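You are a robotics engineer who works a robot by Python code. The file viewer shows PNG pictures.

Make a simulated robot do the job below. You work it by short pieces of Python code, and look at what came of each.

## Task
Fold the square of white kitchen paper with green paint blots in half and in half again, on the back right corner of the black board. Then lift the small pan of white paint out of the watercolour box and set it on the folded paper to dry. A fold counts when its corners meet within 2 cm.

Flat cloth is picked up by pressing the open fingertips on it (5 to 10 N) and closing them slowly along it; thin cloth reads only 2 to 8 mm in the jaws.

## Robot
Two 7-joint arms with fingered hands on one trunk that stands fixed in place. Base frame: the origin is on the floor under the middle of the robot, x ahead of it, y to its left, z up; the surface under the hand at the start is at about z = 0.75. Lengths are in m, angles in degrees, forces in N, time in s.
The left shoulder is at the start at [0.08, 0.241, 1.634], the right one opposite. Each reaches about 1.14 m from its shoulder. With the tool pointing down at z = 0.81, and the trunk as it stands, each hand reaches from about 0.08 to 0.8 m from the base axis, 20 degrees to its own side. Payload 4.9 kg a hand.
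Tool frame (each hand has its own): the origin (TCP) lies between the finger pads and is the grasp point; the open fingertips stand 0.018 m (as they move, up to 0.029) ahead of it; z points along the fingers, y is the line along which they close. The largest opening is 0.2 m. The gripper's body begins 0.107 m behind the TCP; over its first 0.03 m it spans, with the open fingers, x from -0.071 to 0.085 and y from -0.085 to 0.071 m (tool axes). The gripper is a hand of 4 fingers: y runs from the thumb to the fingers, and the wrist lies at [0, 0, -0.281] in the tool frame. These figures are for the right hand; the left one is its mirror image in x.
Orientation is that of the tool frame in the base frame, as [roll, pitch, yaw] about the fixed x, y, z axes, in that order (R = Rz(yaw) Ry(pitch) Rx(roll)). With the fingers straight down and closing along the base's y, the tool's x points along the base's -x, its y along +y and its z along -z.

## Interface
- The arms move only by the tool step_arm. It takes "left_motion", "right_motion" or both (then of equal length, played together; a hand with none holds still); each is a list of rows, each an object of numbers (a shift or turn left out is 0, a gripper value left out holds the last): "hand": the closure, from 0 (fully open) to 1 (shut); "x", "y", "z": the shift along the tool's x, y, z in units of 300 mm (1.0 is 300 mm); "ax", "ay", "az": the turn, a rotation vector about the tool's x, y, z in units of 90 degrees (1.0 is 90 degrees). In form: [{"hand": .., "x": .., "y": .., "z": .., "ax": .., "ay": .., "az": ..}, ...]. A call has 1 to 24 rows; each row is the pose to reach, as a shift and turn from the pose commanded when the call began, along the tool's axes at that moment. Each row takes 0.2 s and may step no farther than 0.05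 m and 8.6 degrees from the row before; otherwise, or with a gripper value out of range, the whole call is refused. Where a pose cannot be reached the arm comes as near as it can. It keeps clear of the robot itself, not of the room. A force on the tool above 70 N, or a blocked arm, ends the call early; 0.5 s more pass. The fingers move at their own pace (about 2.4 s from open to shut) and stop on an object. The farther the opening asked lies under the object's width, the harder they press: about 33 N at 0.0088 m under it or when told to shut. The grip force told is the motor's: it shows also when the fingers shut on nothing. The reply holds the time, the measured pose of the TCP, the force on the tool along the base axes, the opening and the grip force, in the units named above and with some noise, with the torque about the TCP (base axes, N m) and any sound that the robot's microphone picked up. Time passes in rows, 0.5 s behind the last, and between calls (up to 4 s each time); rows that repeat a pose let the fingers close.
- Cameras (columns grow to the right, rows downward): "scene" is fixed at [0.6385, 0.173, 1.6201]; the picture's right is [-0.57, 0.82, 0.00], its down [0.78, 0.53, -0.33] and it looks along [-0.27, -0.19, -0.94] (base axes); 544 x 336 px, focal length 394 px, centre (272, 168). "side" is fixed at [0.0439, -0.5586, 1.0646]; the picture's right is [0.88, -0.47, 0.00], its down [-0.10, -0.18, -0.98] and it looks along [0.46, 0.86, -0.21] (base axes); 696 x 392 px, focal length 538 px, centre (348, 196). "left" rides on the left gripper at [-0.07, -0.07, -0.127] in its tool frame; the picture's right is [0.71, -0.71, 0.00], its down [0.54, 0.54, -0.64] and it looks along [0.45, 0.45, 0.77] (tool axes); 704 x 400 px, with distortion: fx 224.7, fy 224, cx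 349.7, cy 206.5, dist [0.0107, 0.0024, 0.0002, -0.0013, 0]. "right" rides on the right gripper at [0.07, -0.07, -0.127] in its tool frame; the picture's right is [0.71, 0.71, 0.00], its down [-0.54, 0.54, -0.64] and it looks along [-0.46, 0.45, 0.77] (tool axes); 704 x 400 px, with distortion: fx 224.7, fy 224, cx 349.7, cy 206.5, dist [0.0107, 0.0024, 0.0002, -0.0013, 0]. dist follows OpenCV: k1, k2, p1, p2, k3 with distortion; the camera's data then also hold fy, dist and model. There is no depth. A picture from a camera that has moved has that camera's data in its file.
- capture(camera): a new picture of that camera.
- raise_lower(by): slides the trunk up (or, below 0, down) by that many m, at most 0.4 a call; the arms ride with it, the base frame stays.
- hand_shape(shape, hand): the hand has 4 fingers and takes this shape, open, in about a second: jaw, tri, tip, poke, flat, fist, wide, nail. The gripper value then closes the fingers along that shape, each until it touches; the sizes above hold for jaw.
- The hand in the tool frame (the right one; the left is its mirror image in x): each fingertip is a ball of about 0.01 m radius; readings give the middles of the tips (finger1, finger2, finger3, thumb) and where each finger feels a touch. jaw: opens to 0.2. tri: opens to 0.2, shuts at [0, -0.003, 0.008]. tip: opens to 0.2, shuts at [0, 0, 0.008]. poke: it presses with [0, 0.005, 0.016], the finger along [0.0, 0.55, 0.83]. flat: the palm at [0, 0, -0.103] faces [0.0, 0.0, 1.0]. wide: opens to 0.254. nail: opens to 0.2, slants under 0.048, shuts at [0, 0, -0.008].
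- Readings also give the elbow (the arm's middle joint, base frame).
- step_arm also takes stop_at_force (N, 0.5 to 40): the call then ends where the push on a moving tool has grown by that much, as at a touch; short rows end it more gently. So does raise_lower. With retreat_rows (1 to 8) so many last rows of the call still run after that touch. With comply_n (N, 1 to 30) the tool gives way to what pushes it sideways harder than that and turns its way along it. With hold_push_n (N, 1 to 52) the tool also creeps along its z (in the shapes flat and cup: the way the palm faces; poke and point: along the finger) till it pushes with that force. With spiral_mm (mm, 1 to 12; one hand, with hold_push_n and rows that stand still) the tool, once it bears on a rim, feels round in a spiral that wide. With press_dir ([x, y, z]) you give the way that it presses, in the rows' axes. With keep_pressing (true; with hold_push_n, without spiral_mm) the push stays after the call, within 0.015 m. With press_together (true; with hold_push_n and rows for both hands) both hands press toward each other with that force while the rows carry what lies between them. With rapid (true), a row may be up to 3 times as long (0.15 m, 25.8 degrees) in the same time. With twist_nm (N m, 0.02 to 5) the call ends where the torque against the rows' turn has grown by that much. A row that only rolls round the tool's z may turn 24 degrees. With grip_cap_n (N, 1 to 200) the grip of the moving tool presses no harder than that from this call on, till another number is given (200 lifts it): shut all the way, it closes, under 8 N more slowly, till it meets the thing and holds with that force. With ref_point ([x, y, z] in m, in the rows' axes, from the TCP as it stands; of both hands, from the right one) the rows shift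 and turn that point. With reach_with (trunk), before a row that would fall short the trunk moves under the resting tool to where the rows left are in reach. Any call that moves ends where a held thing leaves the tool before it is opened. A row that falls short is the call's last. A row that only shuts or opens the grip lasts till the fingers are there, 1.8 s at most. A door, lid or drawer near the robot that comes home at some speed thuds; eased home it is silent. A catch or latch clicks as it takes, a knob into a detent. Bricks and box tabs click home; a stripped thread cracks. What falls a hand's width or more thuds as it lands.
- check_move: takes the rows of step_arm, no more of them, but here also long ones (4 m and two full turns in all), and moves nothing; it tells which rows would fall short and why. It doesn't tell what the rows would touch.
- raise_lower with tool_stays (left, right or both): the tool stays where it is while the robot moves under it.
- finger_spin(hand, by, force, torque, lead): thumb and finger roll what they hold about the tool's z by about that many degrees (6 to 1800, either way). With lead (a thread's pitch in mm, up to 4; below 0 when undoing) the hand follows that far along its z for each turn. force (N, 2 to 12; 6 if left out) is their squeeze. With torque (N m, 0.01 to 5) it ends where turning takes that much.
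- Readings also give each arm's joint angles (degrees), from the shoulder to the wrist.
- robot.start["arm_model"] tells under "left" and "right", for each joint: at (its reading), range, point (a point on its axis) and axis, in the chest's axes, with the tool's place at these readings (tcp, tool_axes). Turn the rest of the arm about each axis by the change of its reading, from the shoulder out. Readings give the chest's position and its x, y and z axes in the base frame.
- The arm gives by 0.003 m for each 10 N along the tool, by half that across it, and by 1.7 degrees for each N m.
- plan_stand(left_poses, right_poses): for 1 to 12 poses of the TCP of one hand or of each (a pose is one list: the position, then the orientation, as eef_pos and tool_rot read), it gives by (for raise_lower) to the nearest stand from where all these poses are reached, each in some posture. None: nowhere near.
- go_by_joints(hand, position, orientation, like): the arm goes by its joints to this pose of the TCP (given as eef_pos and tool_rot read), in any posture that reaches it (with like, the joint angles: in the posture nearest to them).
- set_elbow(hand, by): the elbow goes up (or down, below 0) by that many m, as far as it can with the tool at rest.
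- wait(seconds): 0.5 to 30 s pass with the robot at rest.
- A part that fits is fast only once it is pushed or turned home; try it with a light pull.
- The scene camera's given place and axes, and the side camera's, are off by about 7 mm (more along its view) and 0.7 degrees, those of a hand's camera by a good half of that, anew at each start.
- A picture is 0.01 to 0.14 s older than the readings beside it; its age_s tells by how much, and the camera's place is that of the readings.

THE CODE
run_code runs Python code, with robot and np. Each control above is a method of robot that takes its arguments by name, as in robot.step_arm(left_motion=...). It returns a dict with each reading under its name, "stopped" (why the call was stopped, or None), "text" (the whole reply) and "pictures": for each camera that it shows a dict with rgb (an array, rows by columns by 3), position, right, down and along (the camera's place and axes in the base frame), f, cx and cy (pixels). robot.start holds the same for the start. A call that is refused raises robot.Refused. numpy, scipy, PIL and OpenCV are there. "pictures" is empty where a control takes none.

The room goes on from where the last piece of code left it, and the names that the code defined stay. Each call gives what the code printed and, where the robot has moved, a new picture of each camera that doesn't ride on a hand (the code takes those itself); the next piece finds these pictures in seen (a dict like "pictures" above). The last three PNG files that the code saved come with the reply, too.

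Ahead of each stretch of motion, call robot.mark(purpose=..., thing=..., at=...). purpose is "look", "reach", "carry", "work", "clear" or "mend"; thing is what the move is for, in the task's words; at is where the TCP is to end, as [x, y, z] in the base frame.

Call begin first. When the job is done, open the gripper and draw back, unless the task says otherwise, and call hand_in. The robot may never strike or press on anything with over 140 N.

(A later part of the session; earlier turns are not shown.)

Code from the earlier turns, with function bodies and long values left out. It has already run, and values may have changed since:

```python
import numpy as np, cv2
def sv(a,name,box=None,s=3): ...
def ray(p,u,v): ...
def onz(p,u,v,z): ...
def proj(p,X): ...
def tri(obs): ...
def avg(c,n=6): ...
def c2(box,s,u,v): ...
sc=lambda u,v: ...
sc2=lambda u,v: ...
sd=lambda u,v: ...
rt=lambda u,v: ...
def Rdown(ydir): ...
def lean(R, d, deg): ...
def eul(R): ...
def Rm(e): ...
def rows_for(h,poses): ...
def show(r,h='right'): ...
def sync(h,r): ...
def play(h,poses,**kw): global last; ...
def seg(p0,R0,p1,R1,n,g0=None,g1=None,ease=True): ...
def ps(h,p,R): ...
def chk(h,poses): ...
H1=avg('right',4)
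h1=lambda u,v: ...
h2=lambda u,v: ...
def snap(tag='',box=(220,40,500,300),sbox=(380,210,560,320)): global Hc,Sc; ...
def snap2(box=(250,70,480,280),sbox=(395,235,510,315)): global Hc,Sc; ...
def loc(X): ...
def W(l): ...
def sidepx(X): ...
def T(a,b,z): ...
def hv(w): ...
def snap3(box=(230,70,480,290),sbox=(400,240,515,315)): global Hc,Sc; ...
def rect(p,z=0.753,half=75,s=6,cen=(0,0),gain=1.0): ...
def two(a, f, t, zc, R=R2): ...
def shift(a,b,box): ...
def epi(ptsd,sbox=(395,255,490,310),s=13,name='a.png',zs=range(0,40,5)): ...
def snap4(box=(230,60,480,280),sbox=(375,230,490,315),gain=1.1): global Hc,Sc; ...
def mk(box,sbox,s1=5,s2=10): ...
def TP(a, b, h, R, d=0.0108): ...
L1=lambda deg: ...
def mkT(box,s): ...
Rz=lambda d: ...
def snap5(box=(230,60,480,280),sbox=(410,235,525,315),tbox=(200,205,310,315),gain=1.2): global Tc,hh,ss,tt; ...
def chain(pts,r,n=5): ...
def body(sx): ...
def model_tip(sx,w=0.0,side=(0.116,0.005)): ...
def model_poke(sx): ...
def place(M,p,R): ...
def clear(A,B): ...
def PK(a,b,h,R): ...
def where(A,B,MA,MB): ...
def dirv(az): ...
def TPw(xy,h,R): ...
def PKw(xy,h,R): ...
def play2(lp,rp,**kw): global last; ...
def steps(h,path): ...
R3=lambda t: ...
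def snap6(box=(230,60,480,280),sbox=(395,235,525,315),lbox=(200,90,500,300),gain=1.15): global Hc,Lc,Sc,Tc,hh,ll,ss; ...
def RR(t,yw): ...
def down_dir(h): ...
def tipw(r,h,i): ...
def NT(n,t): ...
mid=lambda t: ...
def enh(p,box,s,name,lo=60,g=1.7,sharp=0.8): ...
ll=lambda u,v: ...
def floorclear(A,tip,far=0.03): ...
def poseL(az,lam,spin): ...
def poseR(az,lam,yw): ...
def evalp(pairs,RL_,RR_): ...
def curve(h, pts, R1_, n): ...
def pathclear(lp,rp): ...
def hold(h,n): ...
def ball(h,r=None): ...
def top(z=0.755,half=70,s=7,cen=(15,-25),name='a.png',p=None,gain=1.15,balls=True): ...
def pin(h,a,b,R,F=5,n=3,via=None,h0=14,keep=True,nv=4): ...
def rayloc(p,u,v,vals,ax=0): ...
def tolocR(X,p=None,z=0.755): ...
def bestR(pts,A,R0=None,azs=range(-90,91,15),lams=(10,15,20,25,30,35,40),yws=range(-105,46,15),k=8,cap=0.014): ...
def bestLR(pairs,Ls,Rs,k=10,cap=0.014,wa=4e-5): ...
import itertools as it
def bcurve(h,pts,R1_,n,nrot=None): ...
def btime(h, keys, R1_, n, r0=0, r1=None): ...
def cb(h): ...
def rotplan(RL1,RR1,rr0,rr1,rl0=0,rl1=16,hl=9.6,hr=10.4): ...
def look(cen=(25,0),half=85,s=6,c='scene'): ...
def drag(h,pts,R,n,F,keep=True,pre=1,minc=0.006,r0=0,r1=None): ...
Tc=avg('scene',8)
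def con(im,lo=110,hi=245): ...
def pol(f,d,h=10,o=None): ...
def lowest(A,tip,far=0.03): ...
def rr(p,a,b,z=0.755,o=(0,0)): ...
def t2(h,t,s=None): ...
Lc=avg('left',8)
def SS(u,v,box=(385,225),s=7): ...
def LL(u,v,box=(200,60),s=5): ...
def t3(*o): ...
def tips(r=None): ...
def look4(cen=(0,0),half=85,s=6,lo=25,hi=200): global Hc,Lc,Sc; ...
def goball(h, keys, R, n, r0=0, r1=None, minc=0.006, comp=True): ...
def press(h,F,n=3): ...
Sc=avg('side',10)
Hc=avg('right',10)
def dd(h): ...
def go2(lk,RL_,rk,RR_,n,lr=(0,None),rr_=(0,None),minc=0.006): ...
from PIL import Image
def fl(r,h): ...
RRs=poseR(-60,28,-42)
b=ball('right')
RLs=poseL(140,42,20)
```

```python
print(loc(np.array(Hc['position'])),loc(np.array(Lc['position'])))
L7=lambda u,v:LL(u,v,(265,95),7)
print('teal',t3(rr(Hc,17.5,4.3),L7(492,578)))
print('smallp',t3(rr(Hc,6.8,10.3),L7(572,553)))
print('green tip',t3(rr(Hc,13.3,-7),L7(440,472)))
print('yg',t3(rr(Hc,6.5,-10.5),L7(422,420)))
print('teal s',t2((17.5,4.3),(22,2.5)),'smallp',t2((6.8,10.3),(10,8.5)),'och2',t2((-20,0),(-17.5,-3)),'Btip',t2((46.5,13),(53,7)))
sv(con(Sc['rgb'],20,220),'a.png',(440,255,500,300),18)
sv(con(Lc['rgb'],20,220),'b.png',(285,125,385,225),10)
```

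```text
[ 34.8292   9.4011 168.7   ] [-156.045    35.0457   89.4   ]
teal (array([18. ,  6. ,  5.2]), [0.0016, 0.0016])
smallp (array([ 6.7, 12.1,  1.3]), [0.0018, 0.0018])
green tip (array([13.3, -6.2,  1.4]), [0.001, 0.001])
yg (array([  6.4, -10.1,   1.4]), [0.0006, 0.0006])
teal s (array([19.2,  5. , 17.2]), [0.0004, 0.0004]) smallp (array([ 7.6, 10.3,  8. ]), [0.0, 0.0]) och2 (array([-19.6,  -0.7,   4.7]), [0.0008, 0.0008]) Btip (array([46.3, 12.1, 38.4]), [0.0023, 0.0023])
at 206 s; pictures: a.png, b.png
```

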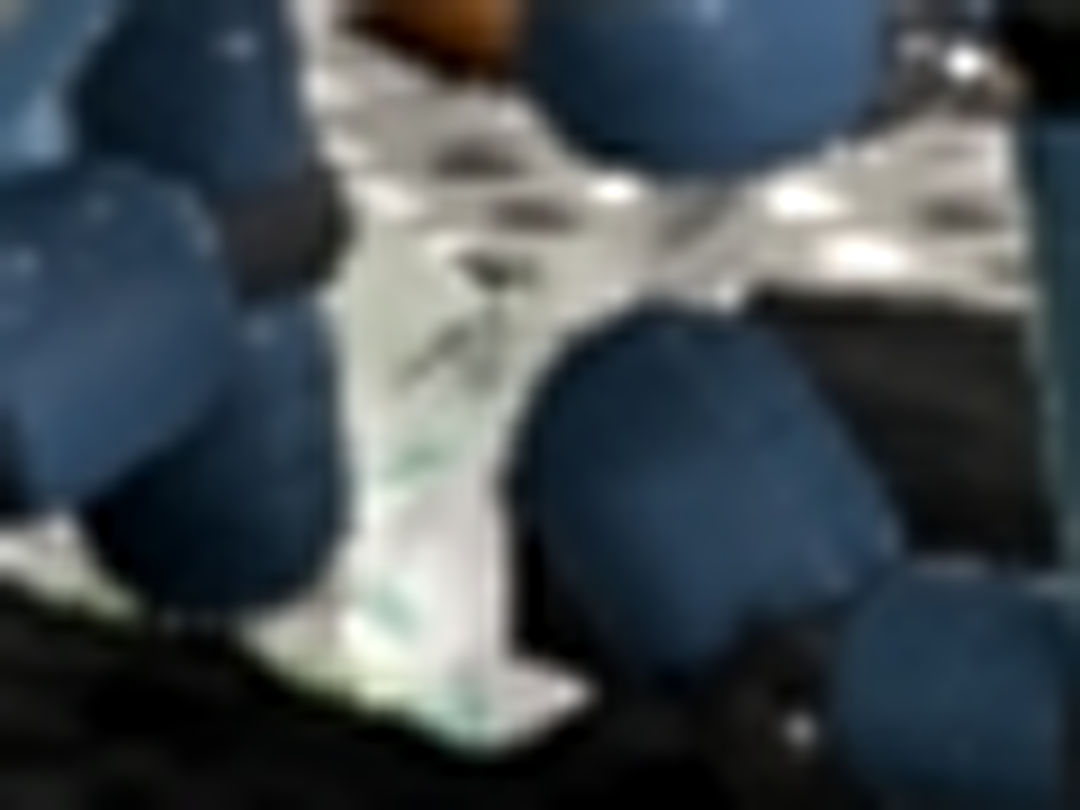

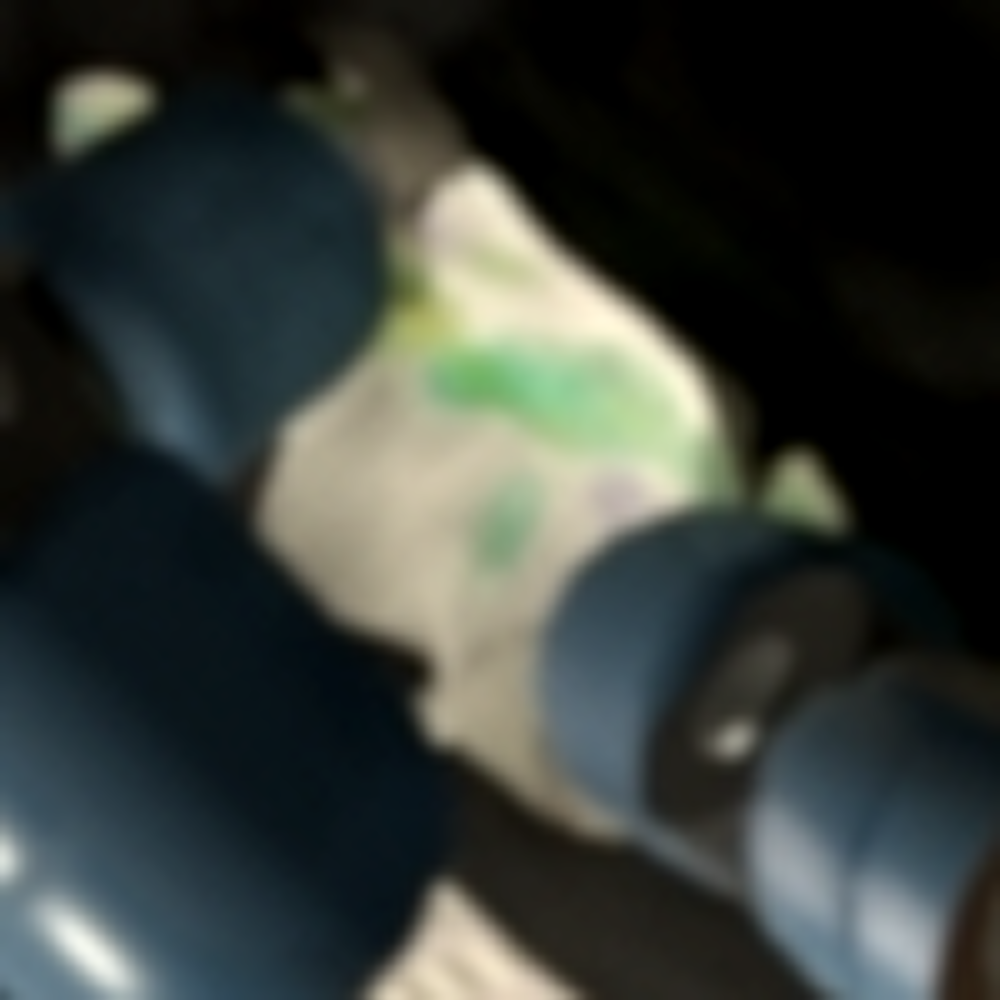

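```python
robot.mark(purpose="mend",thing="kitchen paper",at=[float(x) for x in W((14,27,11))])
r=goball('left',[(2,(-6,20,24)),(4,(2,10,23)),(6,(7,11,15)),(9,(13,25,13))],RLs,9)
look(cen=(0,0),half=85,s=6)
sv(con(Lc['rgb'],20,220),'c.png',(265,95,425,235),7)
```

```text
clear 0.006 0.006 (np.float64(0.007), np.float64(0.0))
Traceback (most recent call last):
  File "code151", line 2, in <module>
    r=goball('left',[(2,(-6,20,24)),(4,(2,10,23)),(6,(7,11,15)),(9,(13,25,13))],RLs,9)
  File "code120", line 9, in goball
    assert pc[0].min()>minc and pc[1].min()>0.001 and s[1]<8.5
           ^^^^^^^^^^^^^^^^^^^^^^^^^^^^^^^^^^^^^^^^^^^^^^^^^^^
AssertionError
at 206 s; pictures: none, as the robot has not moved
```

```python
keys=[(2,(-6,20,24)),(4,(2,11,23)),(6,(6,12,15)),(9,(13,25,13))]
for l in [(140,42,20),(130,42,20),(120,42,20),(130,42,10),(130,42,30),(140,42,30),(140,42,10),(130,45,20)]:
    p=btime('left',[(k,np.array(q)+dd('left')) for k,q in keys],poseL(*l),9,0,5)
    pc=pathclear(p,hold('right',9));print(l,pc[0],pc[1].min())
```

```text
(140, 42, 20) [0.023 0.021 0.016 0.011 0.01  0.009 0.007 0.006 0.007] 0.006
(130, 42, 20) [0.024 0.023 0.018 0.014 0.014 0.011 0.009 0.009 0.011] 0.006
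(120, 42, 20) [0.026 0.023 0.018 0.014 0.013 0.009 0.008 0.007 0.008] 0.006
(130, 42, 10) [0.026 0.023 0.018 0.014 0.014 0.012 0.011 0.011 0.012] 0.006
(130, 42, 30) [0.023 0.02  0.015 0.01  0.008 0.007 0.006 0.007 0.008] 0.001
(140, 42, 30) [ 0.021  0.018  0.011  0.005  0.002  0.    -0.001 -0.002 -0.001] 0.006
(140, 42, 10) [0.024 0.023 0.018 0.014 0.014 0.013 0.012 0.012 0.013] 0.006
(130, 45, 20) [0.024 0.023 0.018 0.014 0.014 0.014 0.012 0.012 0.014] 0.006
at 206 s; pictures: none, as the robot has not moved
```

```python
RLs=poseL(138,42,10)
r=goball('left',keys,RLs,9,0,5)
look(cen=(0,0),half=85,s=6)
sv(con(Lc['rgb'],20,220),'c.png',(265,95,425,235),7)
```

```text
clear 0.012 0.006 (np.float64(0.006), np.float64(2.6))
t 208.6 stopped None | pos [0.6044, 0.1151, 0.7685] rot [138.5, 6.8, 16.3] F [-0.2, 0.1, -0.1] w 0.0002 gf 0.0
[10.7523 26.513   9.7687] [  0.4537 -22.6326   9.9833] [-0.8, 0.8, 4.6]
at 209 s; pictures: scene, side, b.png, a.png, c.png
```

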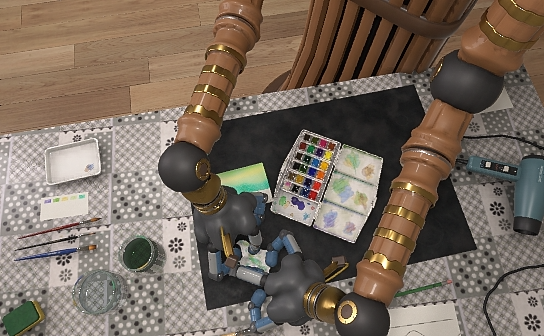

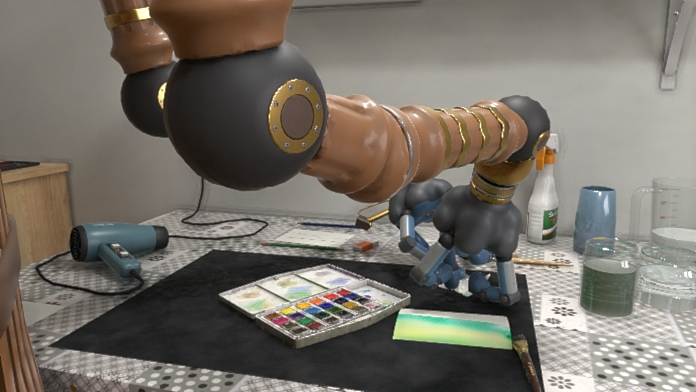

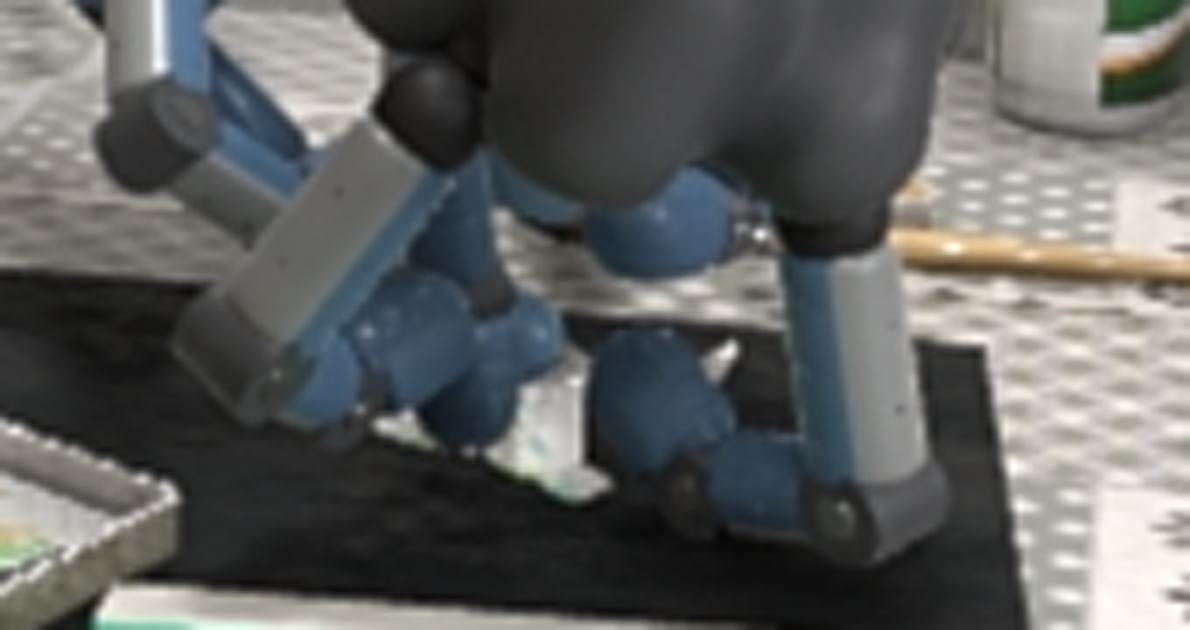

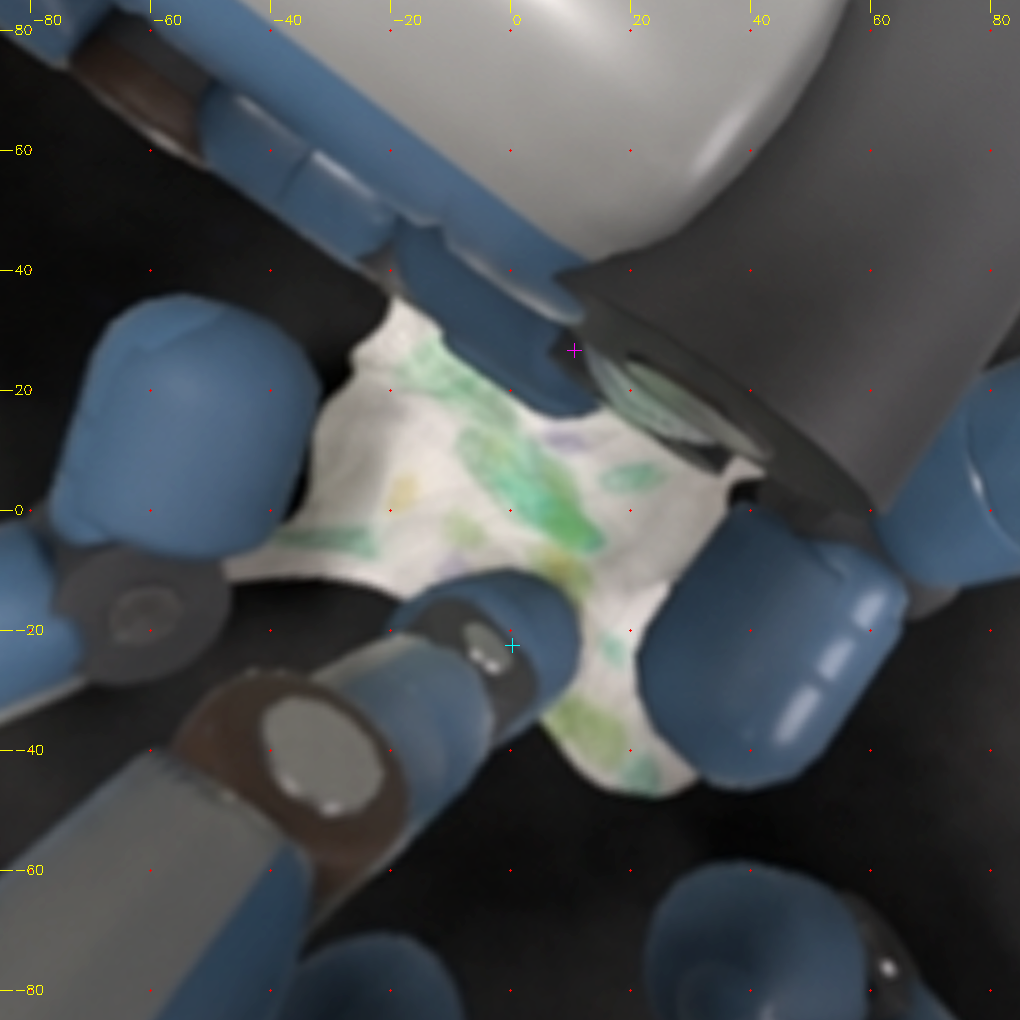

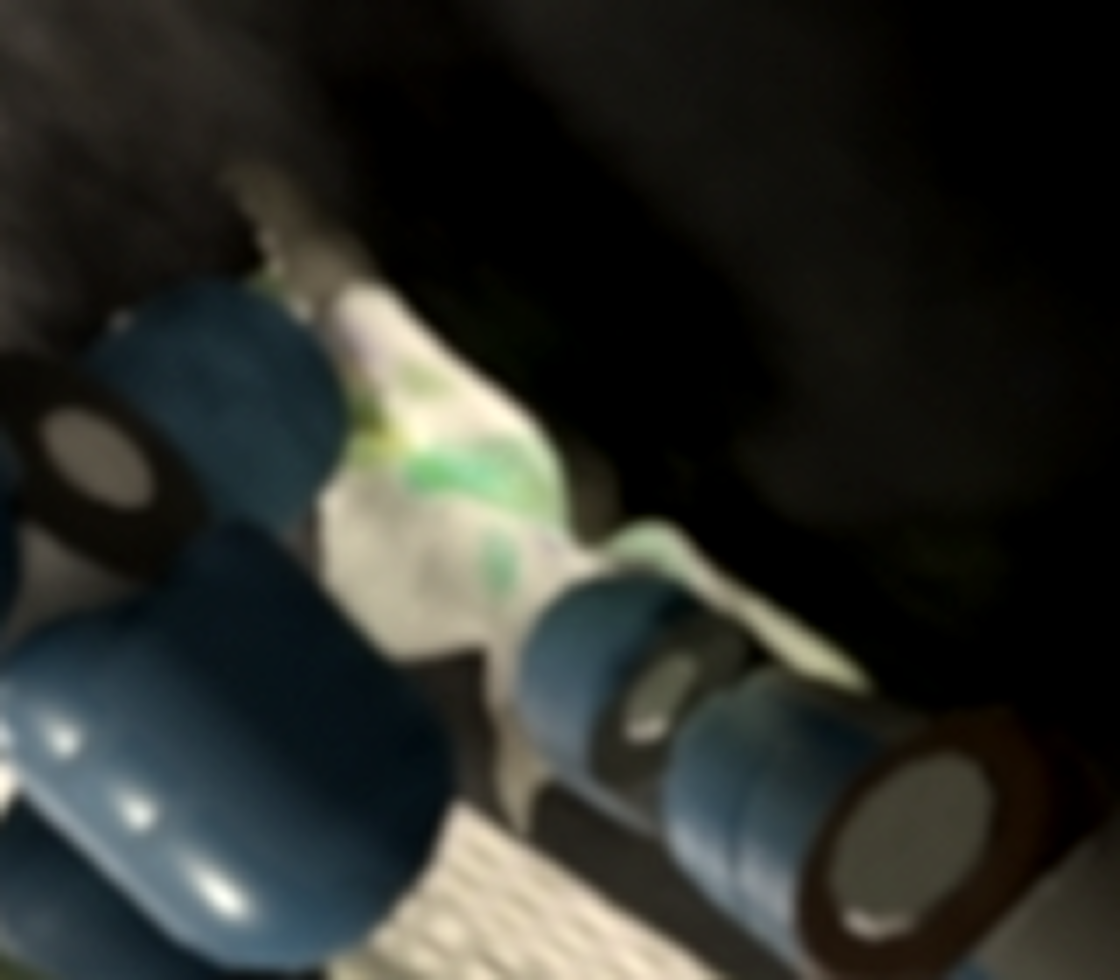

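```python
r=press('left',7,3)
robot.mark(purpose="mend",thing="kitchen paper",at=[float(x) for x in W((-4,-44,10))])
c=cb('right');u=(ball('right')-ball('left'))[:2];u/=np.linalg.norm(u)
r=drag('right',[c[:2]+u*22],RRs,7,5,pre=0)
print(fl(r,'left'),fl(r,'right'))
look(cen=(0,0),half=85,s=6)
sv(con(Lc['rgb'],20,220),'c.png',(265,95,425,235),7)
```

```text
t 209.7 stopped None | pos [0.6041, 0.114, 0.764] rot [138.5, 6.7, 16.3] F [-2.2, 0.9, 5.0] w 0.0002 gf 0.1
[13.0541 25.54    8.4723] [  4.1503 -24.5038   9.2285]
clear 0.012 0.005 (np.float64(0.004), np.float64(0.1))
t 211.9 stopped None | pos [0.5492, 0.0582, 0.7689] rot [-153.2, -8.7, 6.7] F [2.0, 2.4, 7.4] w 0.0001 gf 0.1
[12.8576 26.1     9.0138] [ -2.3882 -43.9996   9.1847] [-0.8, -2.9, 8.4] 
[ 1.2 -2.8  8.4] [0.  3.1 7.4]
at 212 s; pictures: scene, side, b.png, a.png, c.png
```

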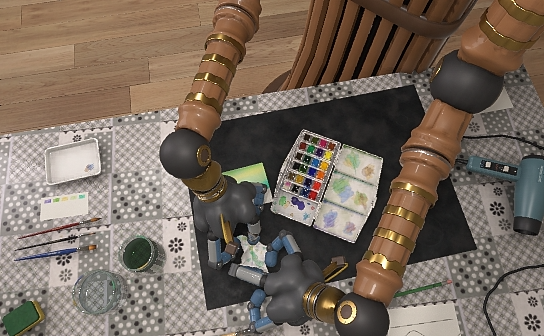

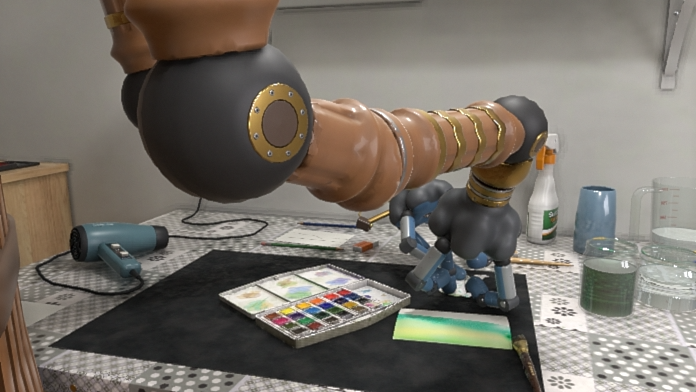

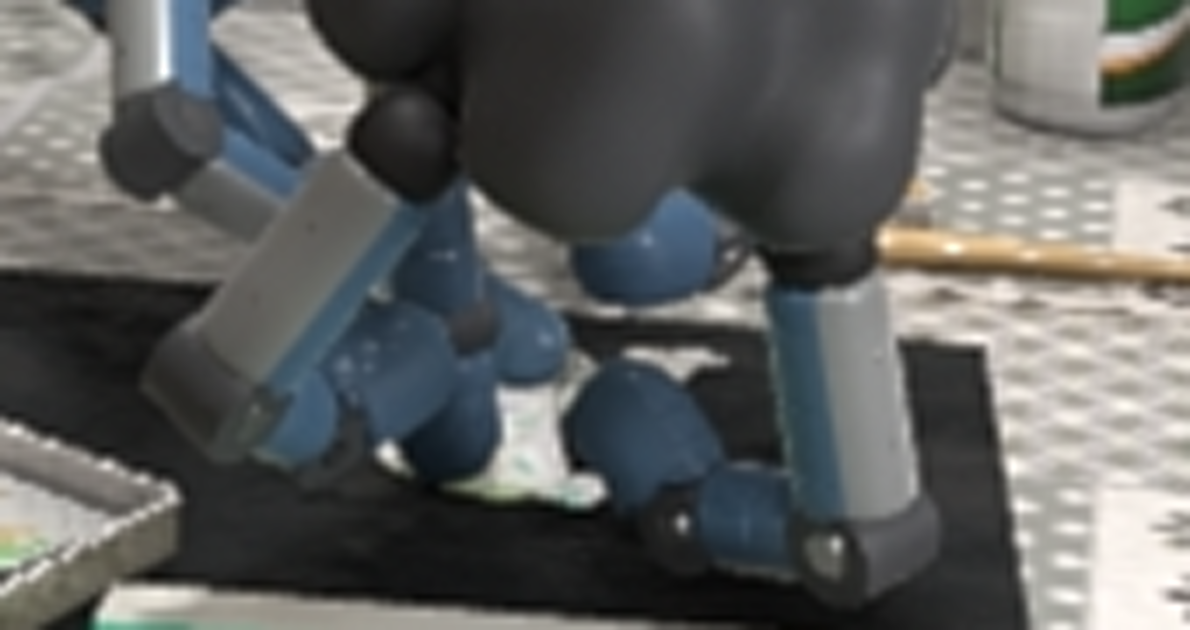

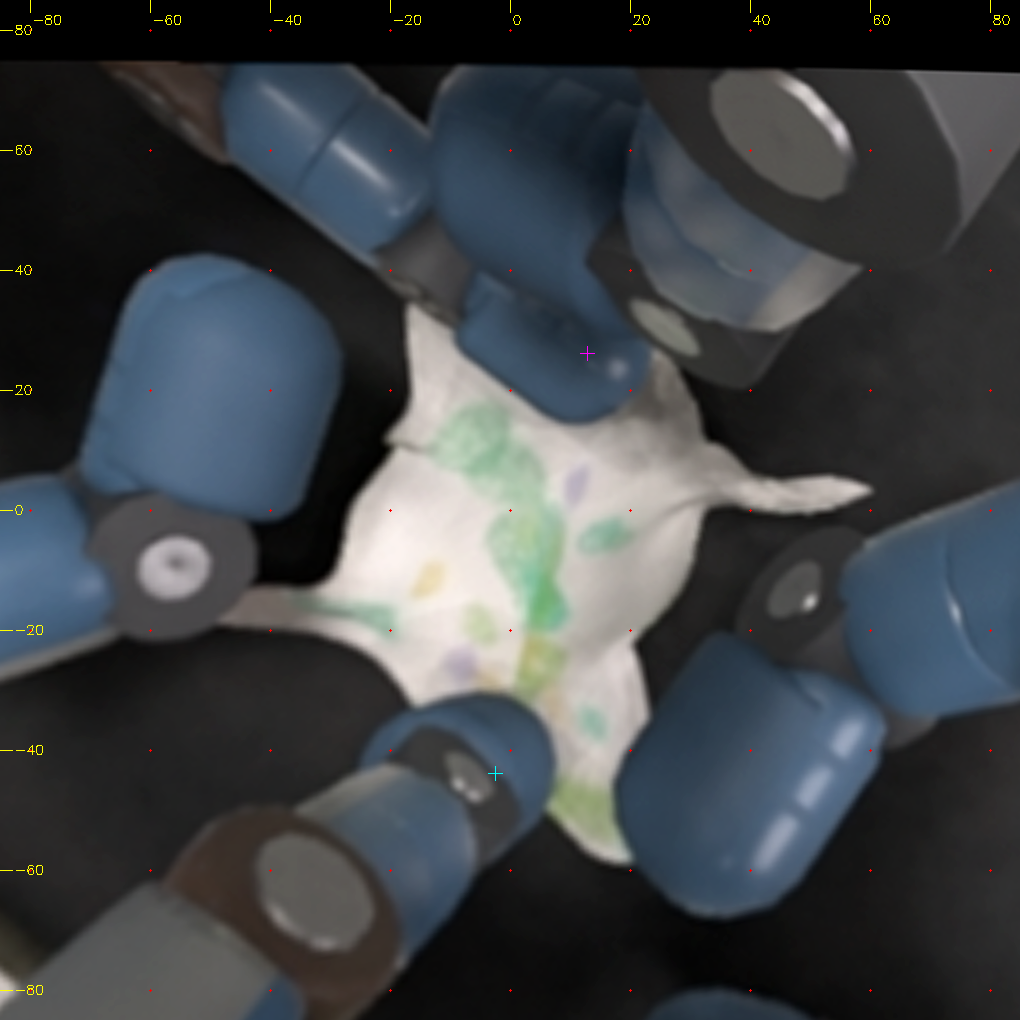

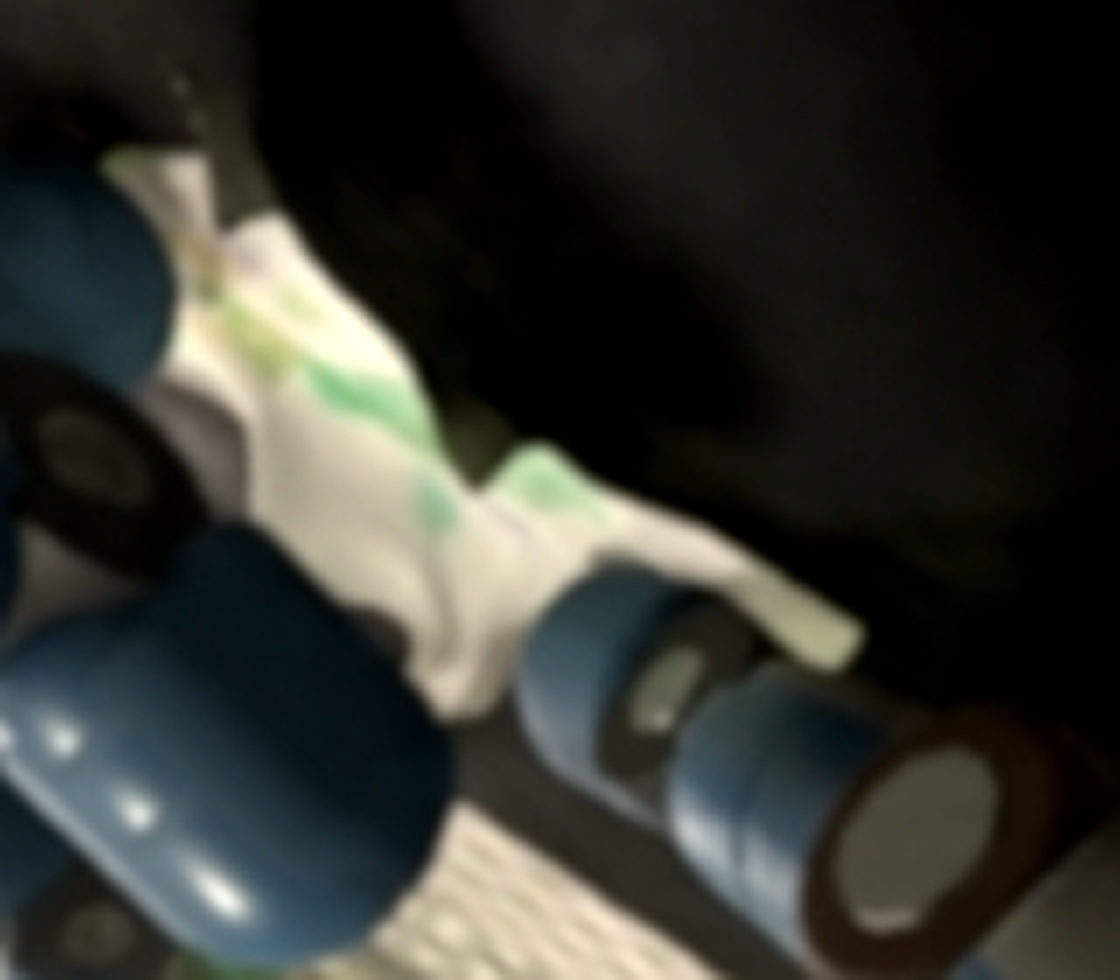

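```python
robot.mark(purpose="mend",thing="kitchen paper",at=[float(x) for x in W((24,-14,28))])
RLk=poseL(158,42,15);RRq=poseR(-40,27,-15)
bl=ball('left');br=ball('right')
r=go2([(3,(bl[0],bl[1],24)),(6,(-5,22,36)),(10,(-25,10,40))],RLk,[(3,(br[0],br[1]+1,24)),(6,(10,-34,32)),(10,(26,-16,30))],RRq,10,(2,10),(2,10))
look(cen=(0,0),half=85,s=6)
sv(con(Lc['rgb'],20,220),'c.png',(265,75,425,215),7)
```

```text
clear 0.017 0.01 (np.float64(0.009), np.float64(3.4)) (np.float64(0.007), np.float64(3.8))
t 214.5 stopped None | pos [0.5623, 0.1229, 0.7949] rot [139.1, 10.3, 40.0] F [-0.6, 0.2, -1.0] w 0.0002 gf 0.1
t 214.5 stopped None | pos [0.5888, 0.0655, 0.7859] rot [-155.3, -10.9, 33.2] F [0.2, 0.0, 0.2] w 0.0001 gf 0.2
[-25.34     7.4612  37.0122] [ 23.6681 -15.6834  26.2485]
at 215 s; pictures: scene, side, b.png, a.png, c.png
```

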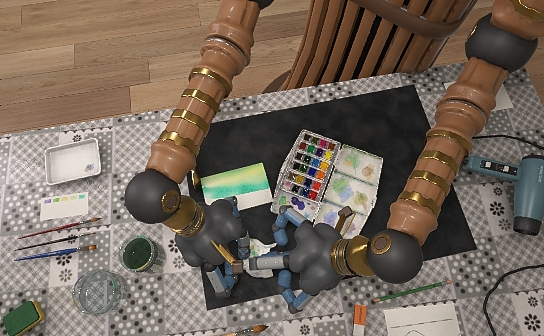

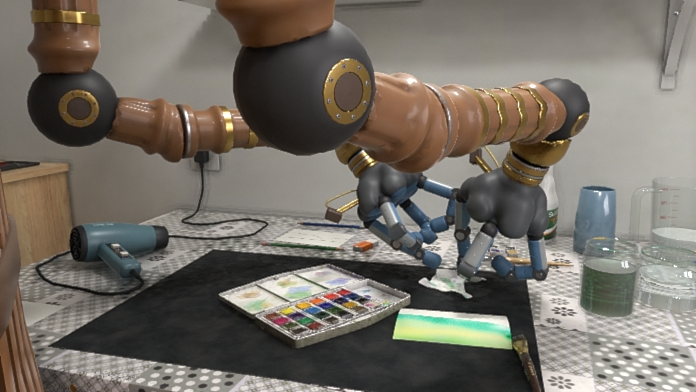

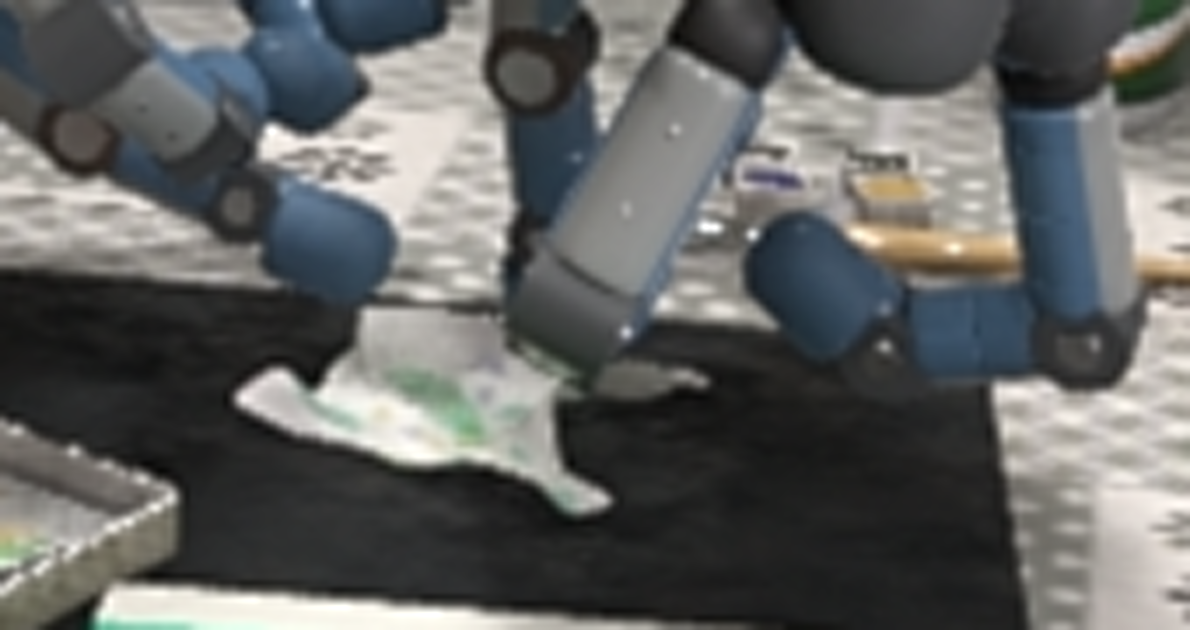

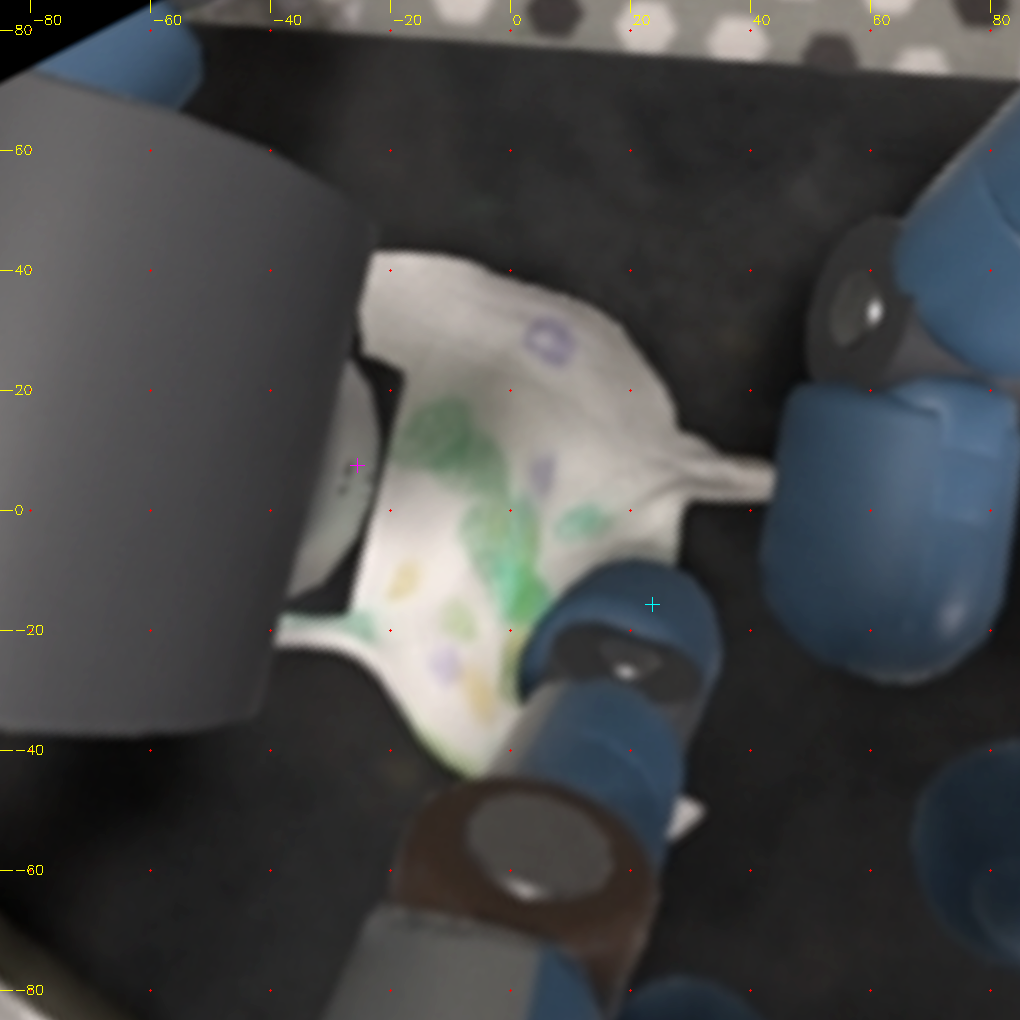

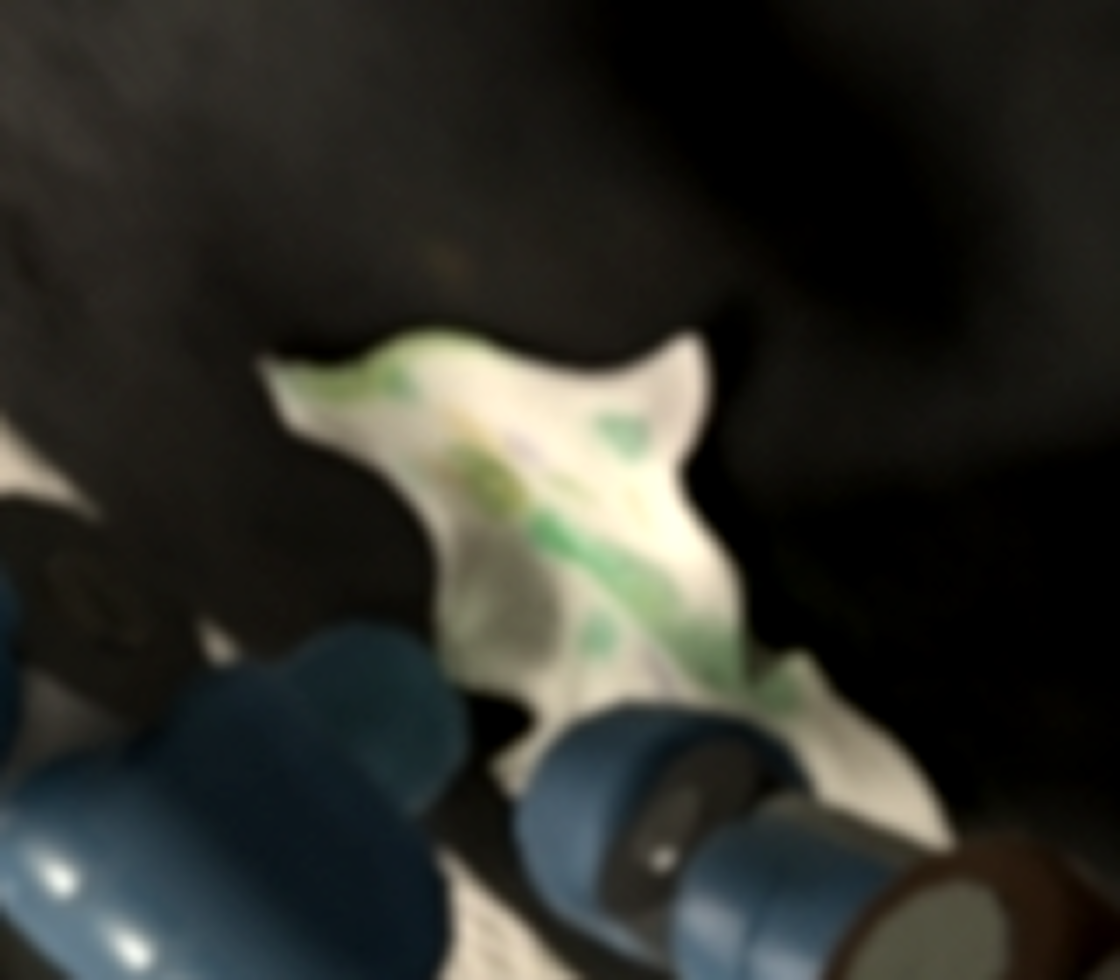

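```python
Ha=Hc;La=Lc
r=robot.wait(seconds=12);last=r
Hb=avg('right',4);Lb=avg('left',4)
A_=rect(Ha,0.755,60,8,(0,0),1.15);B_=rect(Hb,0.755,60,8,(0,0),1.15)
Image.fromarray(np.dstack([A_[...,1],B_[...,1],B_[...,1]])).save('a.png')
ca=La['rgb'][75:215,265:425];cb_=Lb['rgb'][75:215,265:425]
Image.fromarray(np.dstack([ca[...,1],cb_[...,1],cb_[...,1]]).astype(np.uint8)).resize((1120,980),Image.BICUBIC).save('b.png')
```

```text
at 227 s; pictures: scene, side, a.png, b.png
```

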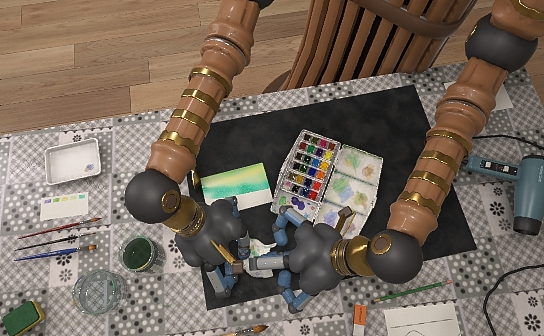

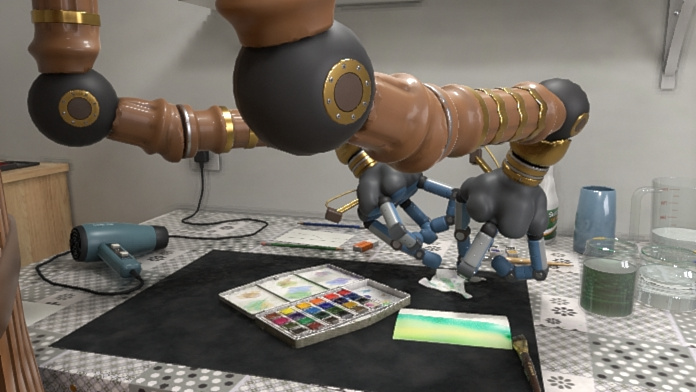

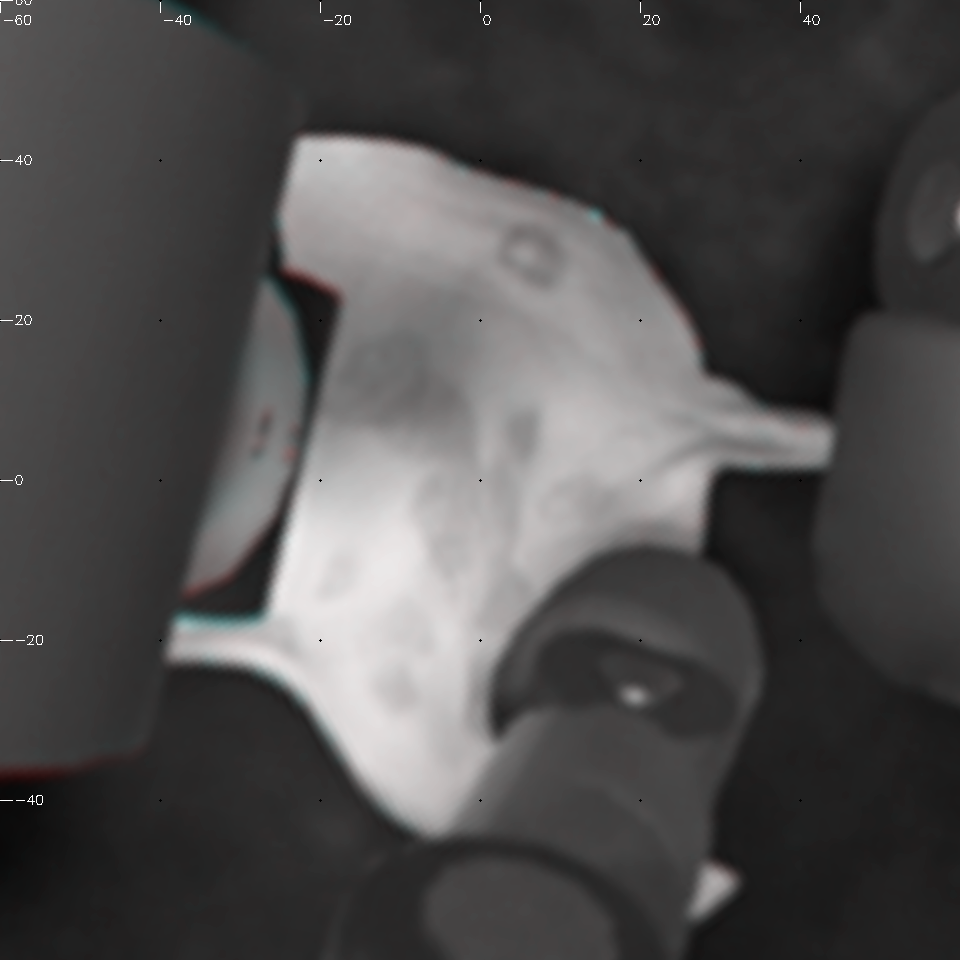

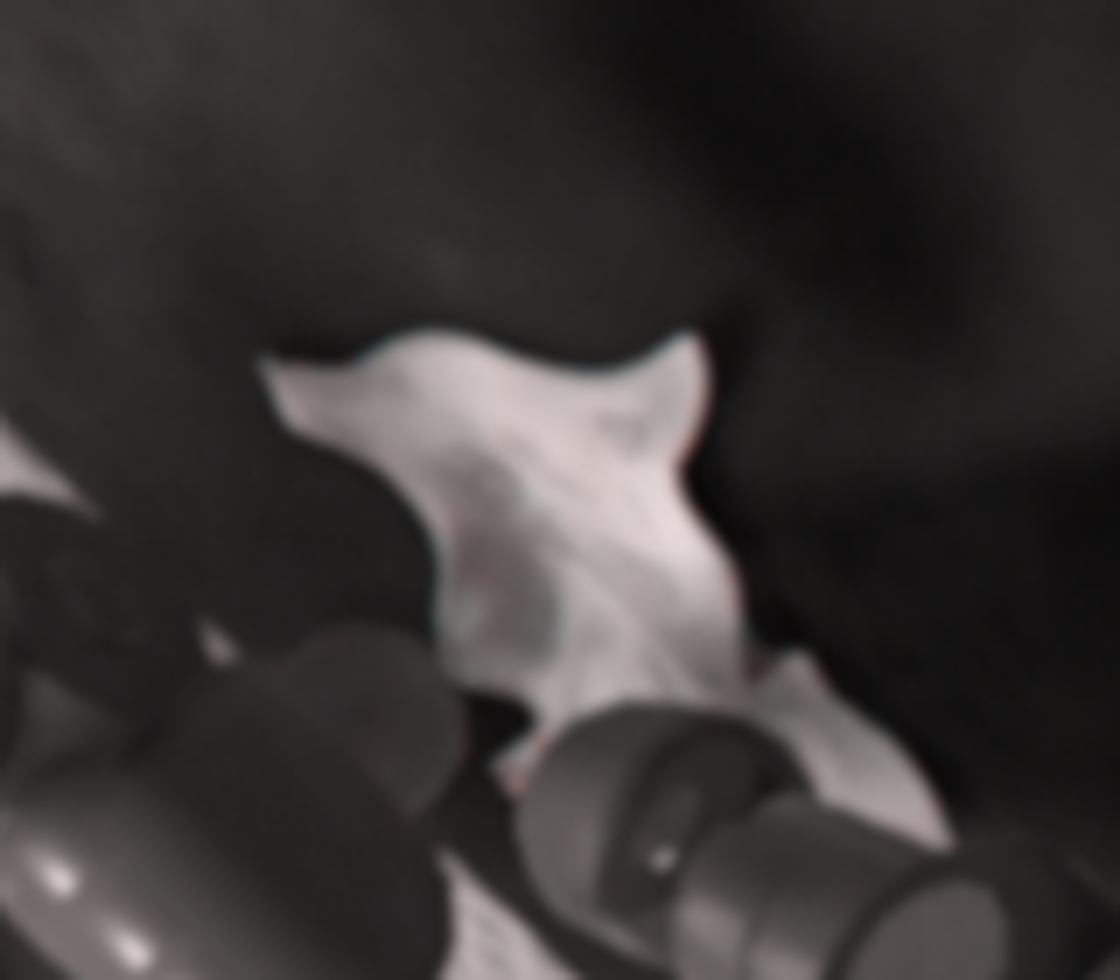

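```python
Hc=Hb;Lc=Lb
L7=lambda u,v:LL(u,v,(265,75),7)
pts={'och2':((-17.5,-11.7),(636,505),(32,17)),'lg':((-8.5,-18.3),(565,490),(14,20)),'purple':((-10.7,-25.7),(520,445),(14,28)),'ochre':((-5,-31),(468,428),(4,27)),'teal':((12,-2.3),(598,635),(-23,-18)),'smallp':((5.3,6),(655,665),(-4,-20)),'green':((2.5,-15),(550,530),(-10,4)),'round':((-10,12.5),(725,660),(35,-14))}
X={}
for k,(a,b,f) in pts.items():
    X[k]=t3(rr(Hc,*a),L7(*b));print(k,X[k])
for a,b in it.combinations(pts,2):
    d=np.linalg.norm(X[a][0]-X[b][0]);f=np.array(pts[a][2])-pts[b][2];print(a,b,f,round(d/np.linalg.norm(f),2))
sv(con(Sc['rgb'],20,220),'a.png',(410,255,495,305),14)
Image.fromarray(con(rect(Tc,0.755,70,7,(0,0),1.0),30,230)).save('b.png')
```

```text
och2 (array([-17.6, -10.5,   3.3]), [0.0011, 0.0011])
lg (array([ -8.6, -17.2,   3.2]), [0.0011, 0.0011])
purple (array([-10.5, -24.4,   4.5]), [0.0009, 0.0009])
ochre (array([ -4.8, -29.9,   4.6]), [0.0007, 0.0007])
teal (array([11.6, -0.7,  2.7]), [0.0017, 0.0017])
smallp (array([5.1, 7.2, 3.2]), [0.0012, 0.0012])
green (array([  2.2, -14.4,   2.1]), [0.0008, 0.0008])
round (array([-9.8, 12.3,  3.9]), [0.0002, 0.0002])
och2 lg [18 -3] 0.61
och2 purple [ 18 -11] 0.74
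och2 ochre [ 28 -10] 0.78
och2 teal [55 35] 0.47
och2 smallp [36 37] 0.56
och2 green [42 13] 0.46
och2 round [-3 31] 0.77
lg purple [ 0 -8] 0.94
lg ochre [10 -7] 1.09
lg teal [37 38] 0.49
lg smallp [18 40] 0.64
lg green [24 16] 0.39
lg round [-21  34] 0.74
purple ochre [10  1] 0.79
purple teal [37 46] 0.55
purple smallp [18 48] 0.69
purple green [24 24] 0.48
purple round [-21  42] 0.78
ochre teal [27 45] 0.64
ochre smallp [ 8 47] 0.81
ochre green [14 23] 0.64
ochre round [-31  41] 0.83
teal smallp [-19   2] 0.54
teal green [-13 -22] 0.65
teal round [-58  -4] 0.43
smallp green [  6 -24] 0.88
smallp round [-39  -6] 0.4
green round [-45  18] 0.61
at 227 s; pictures: a.png, b.png
```

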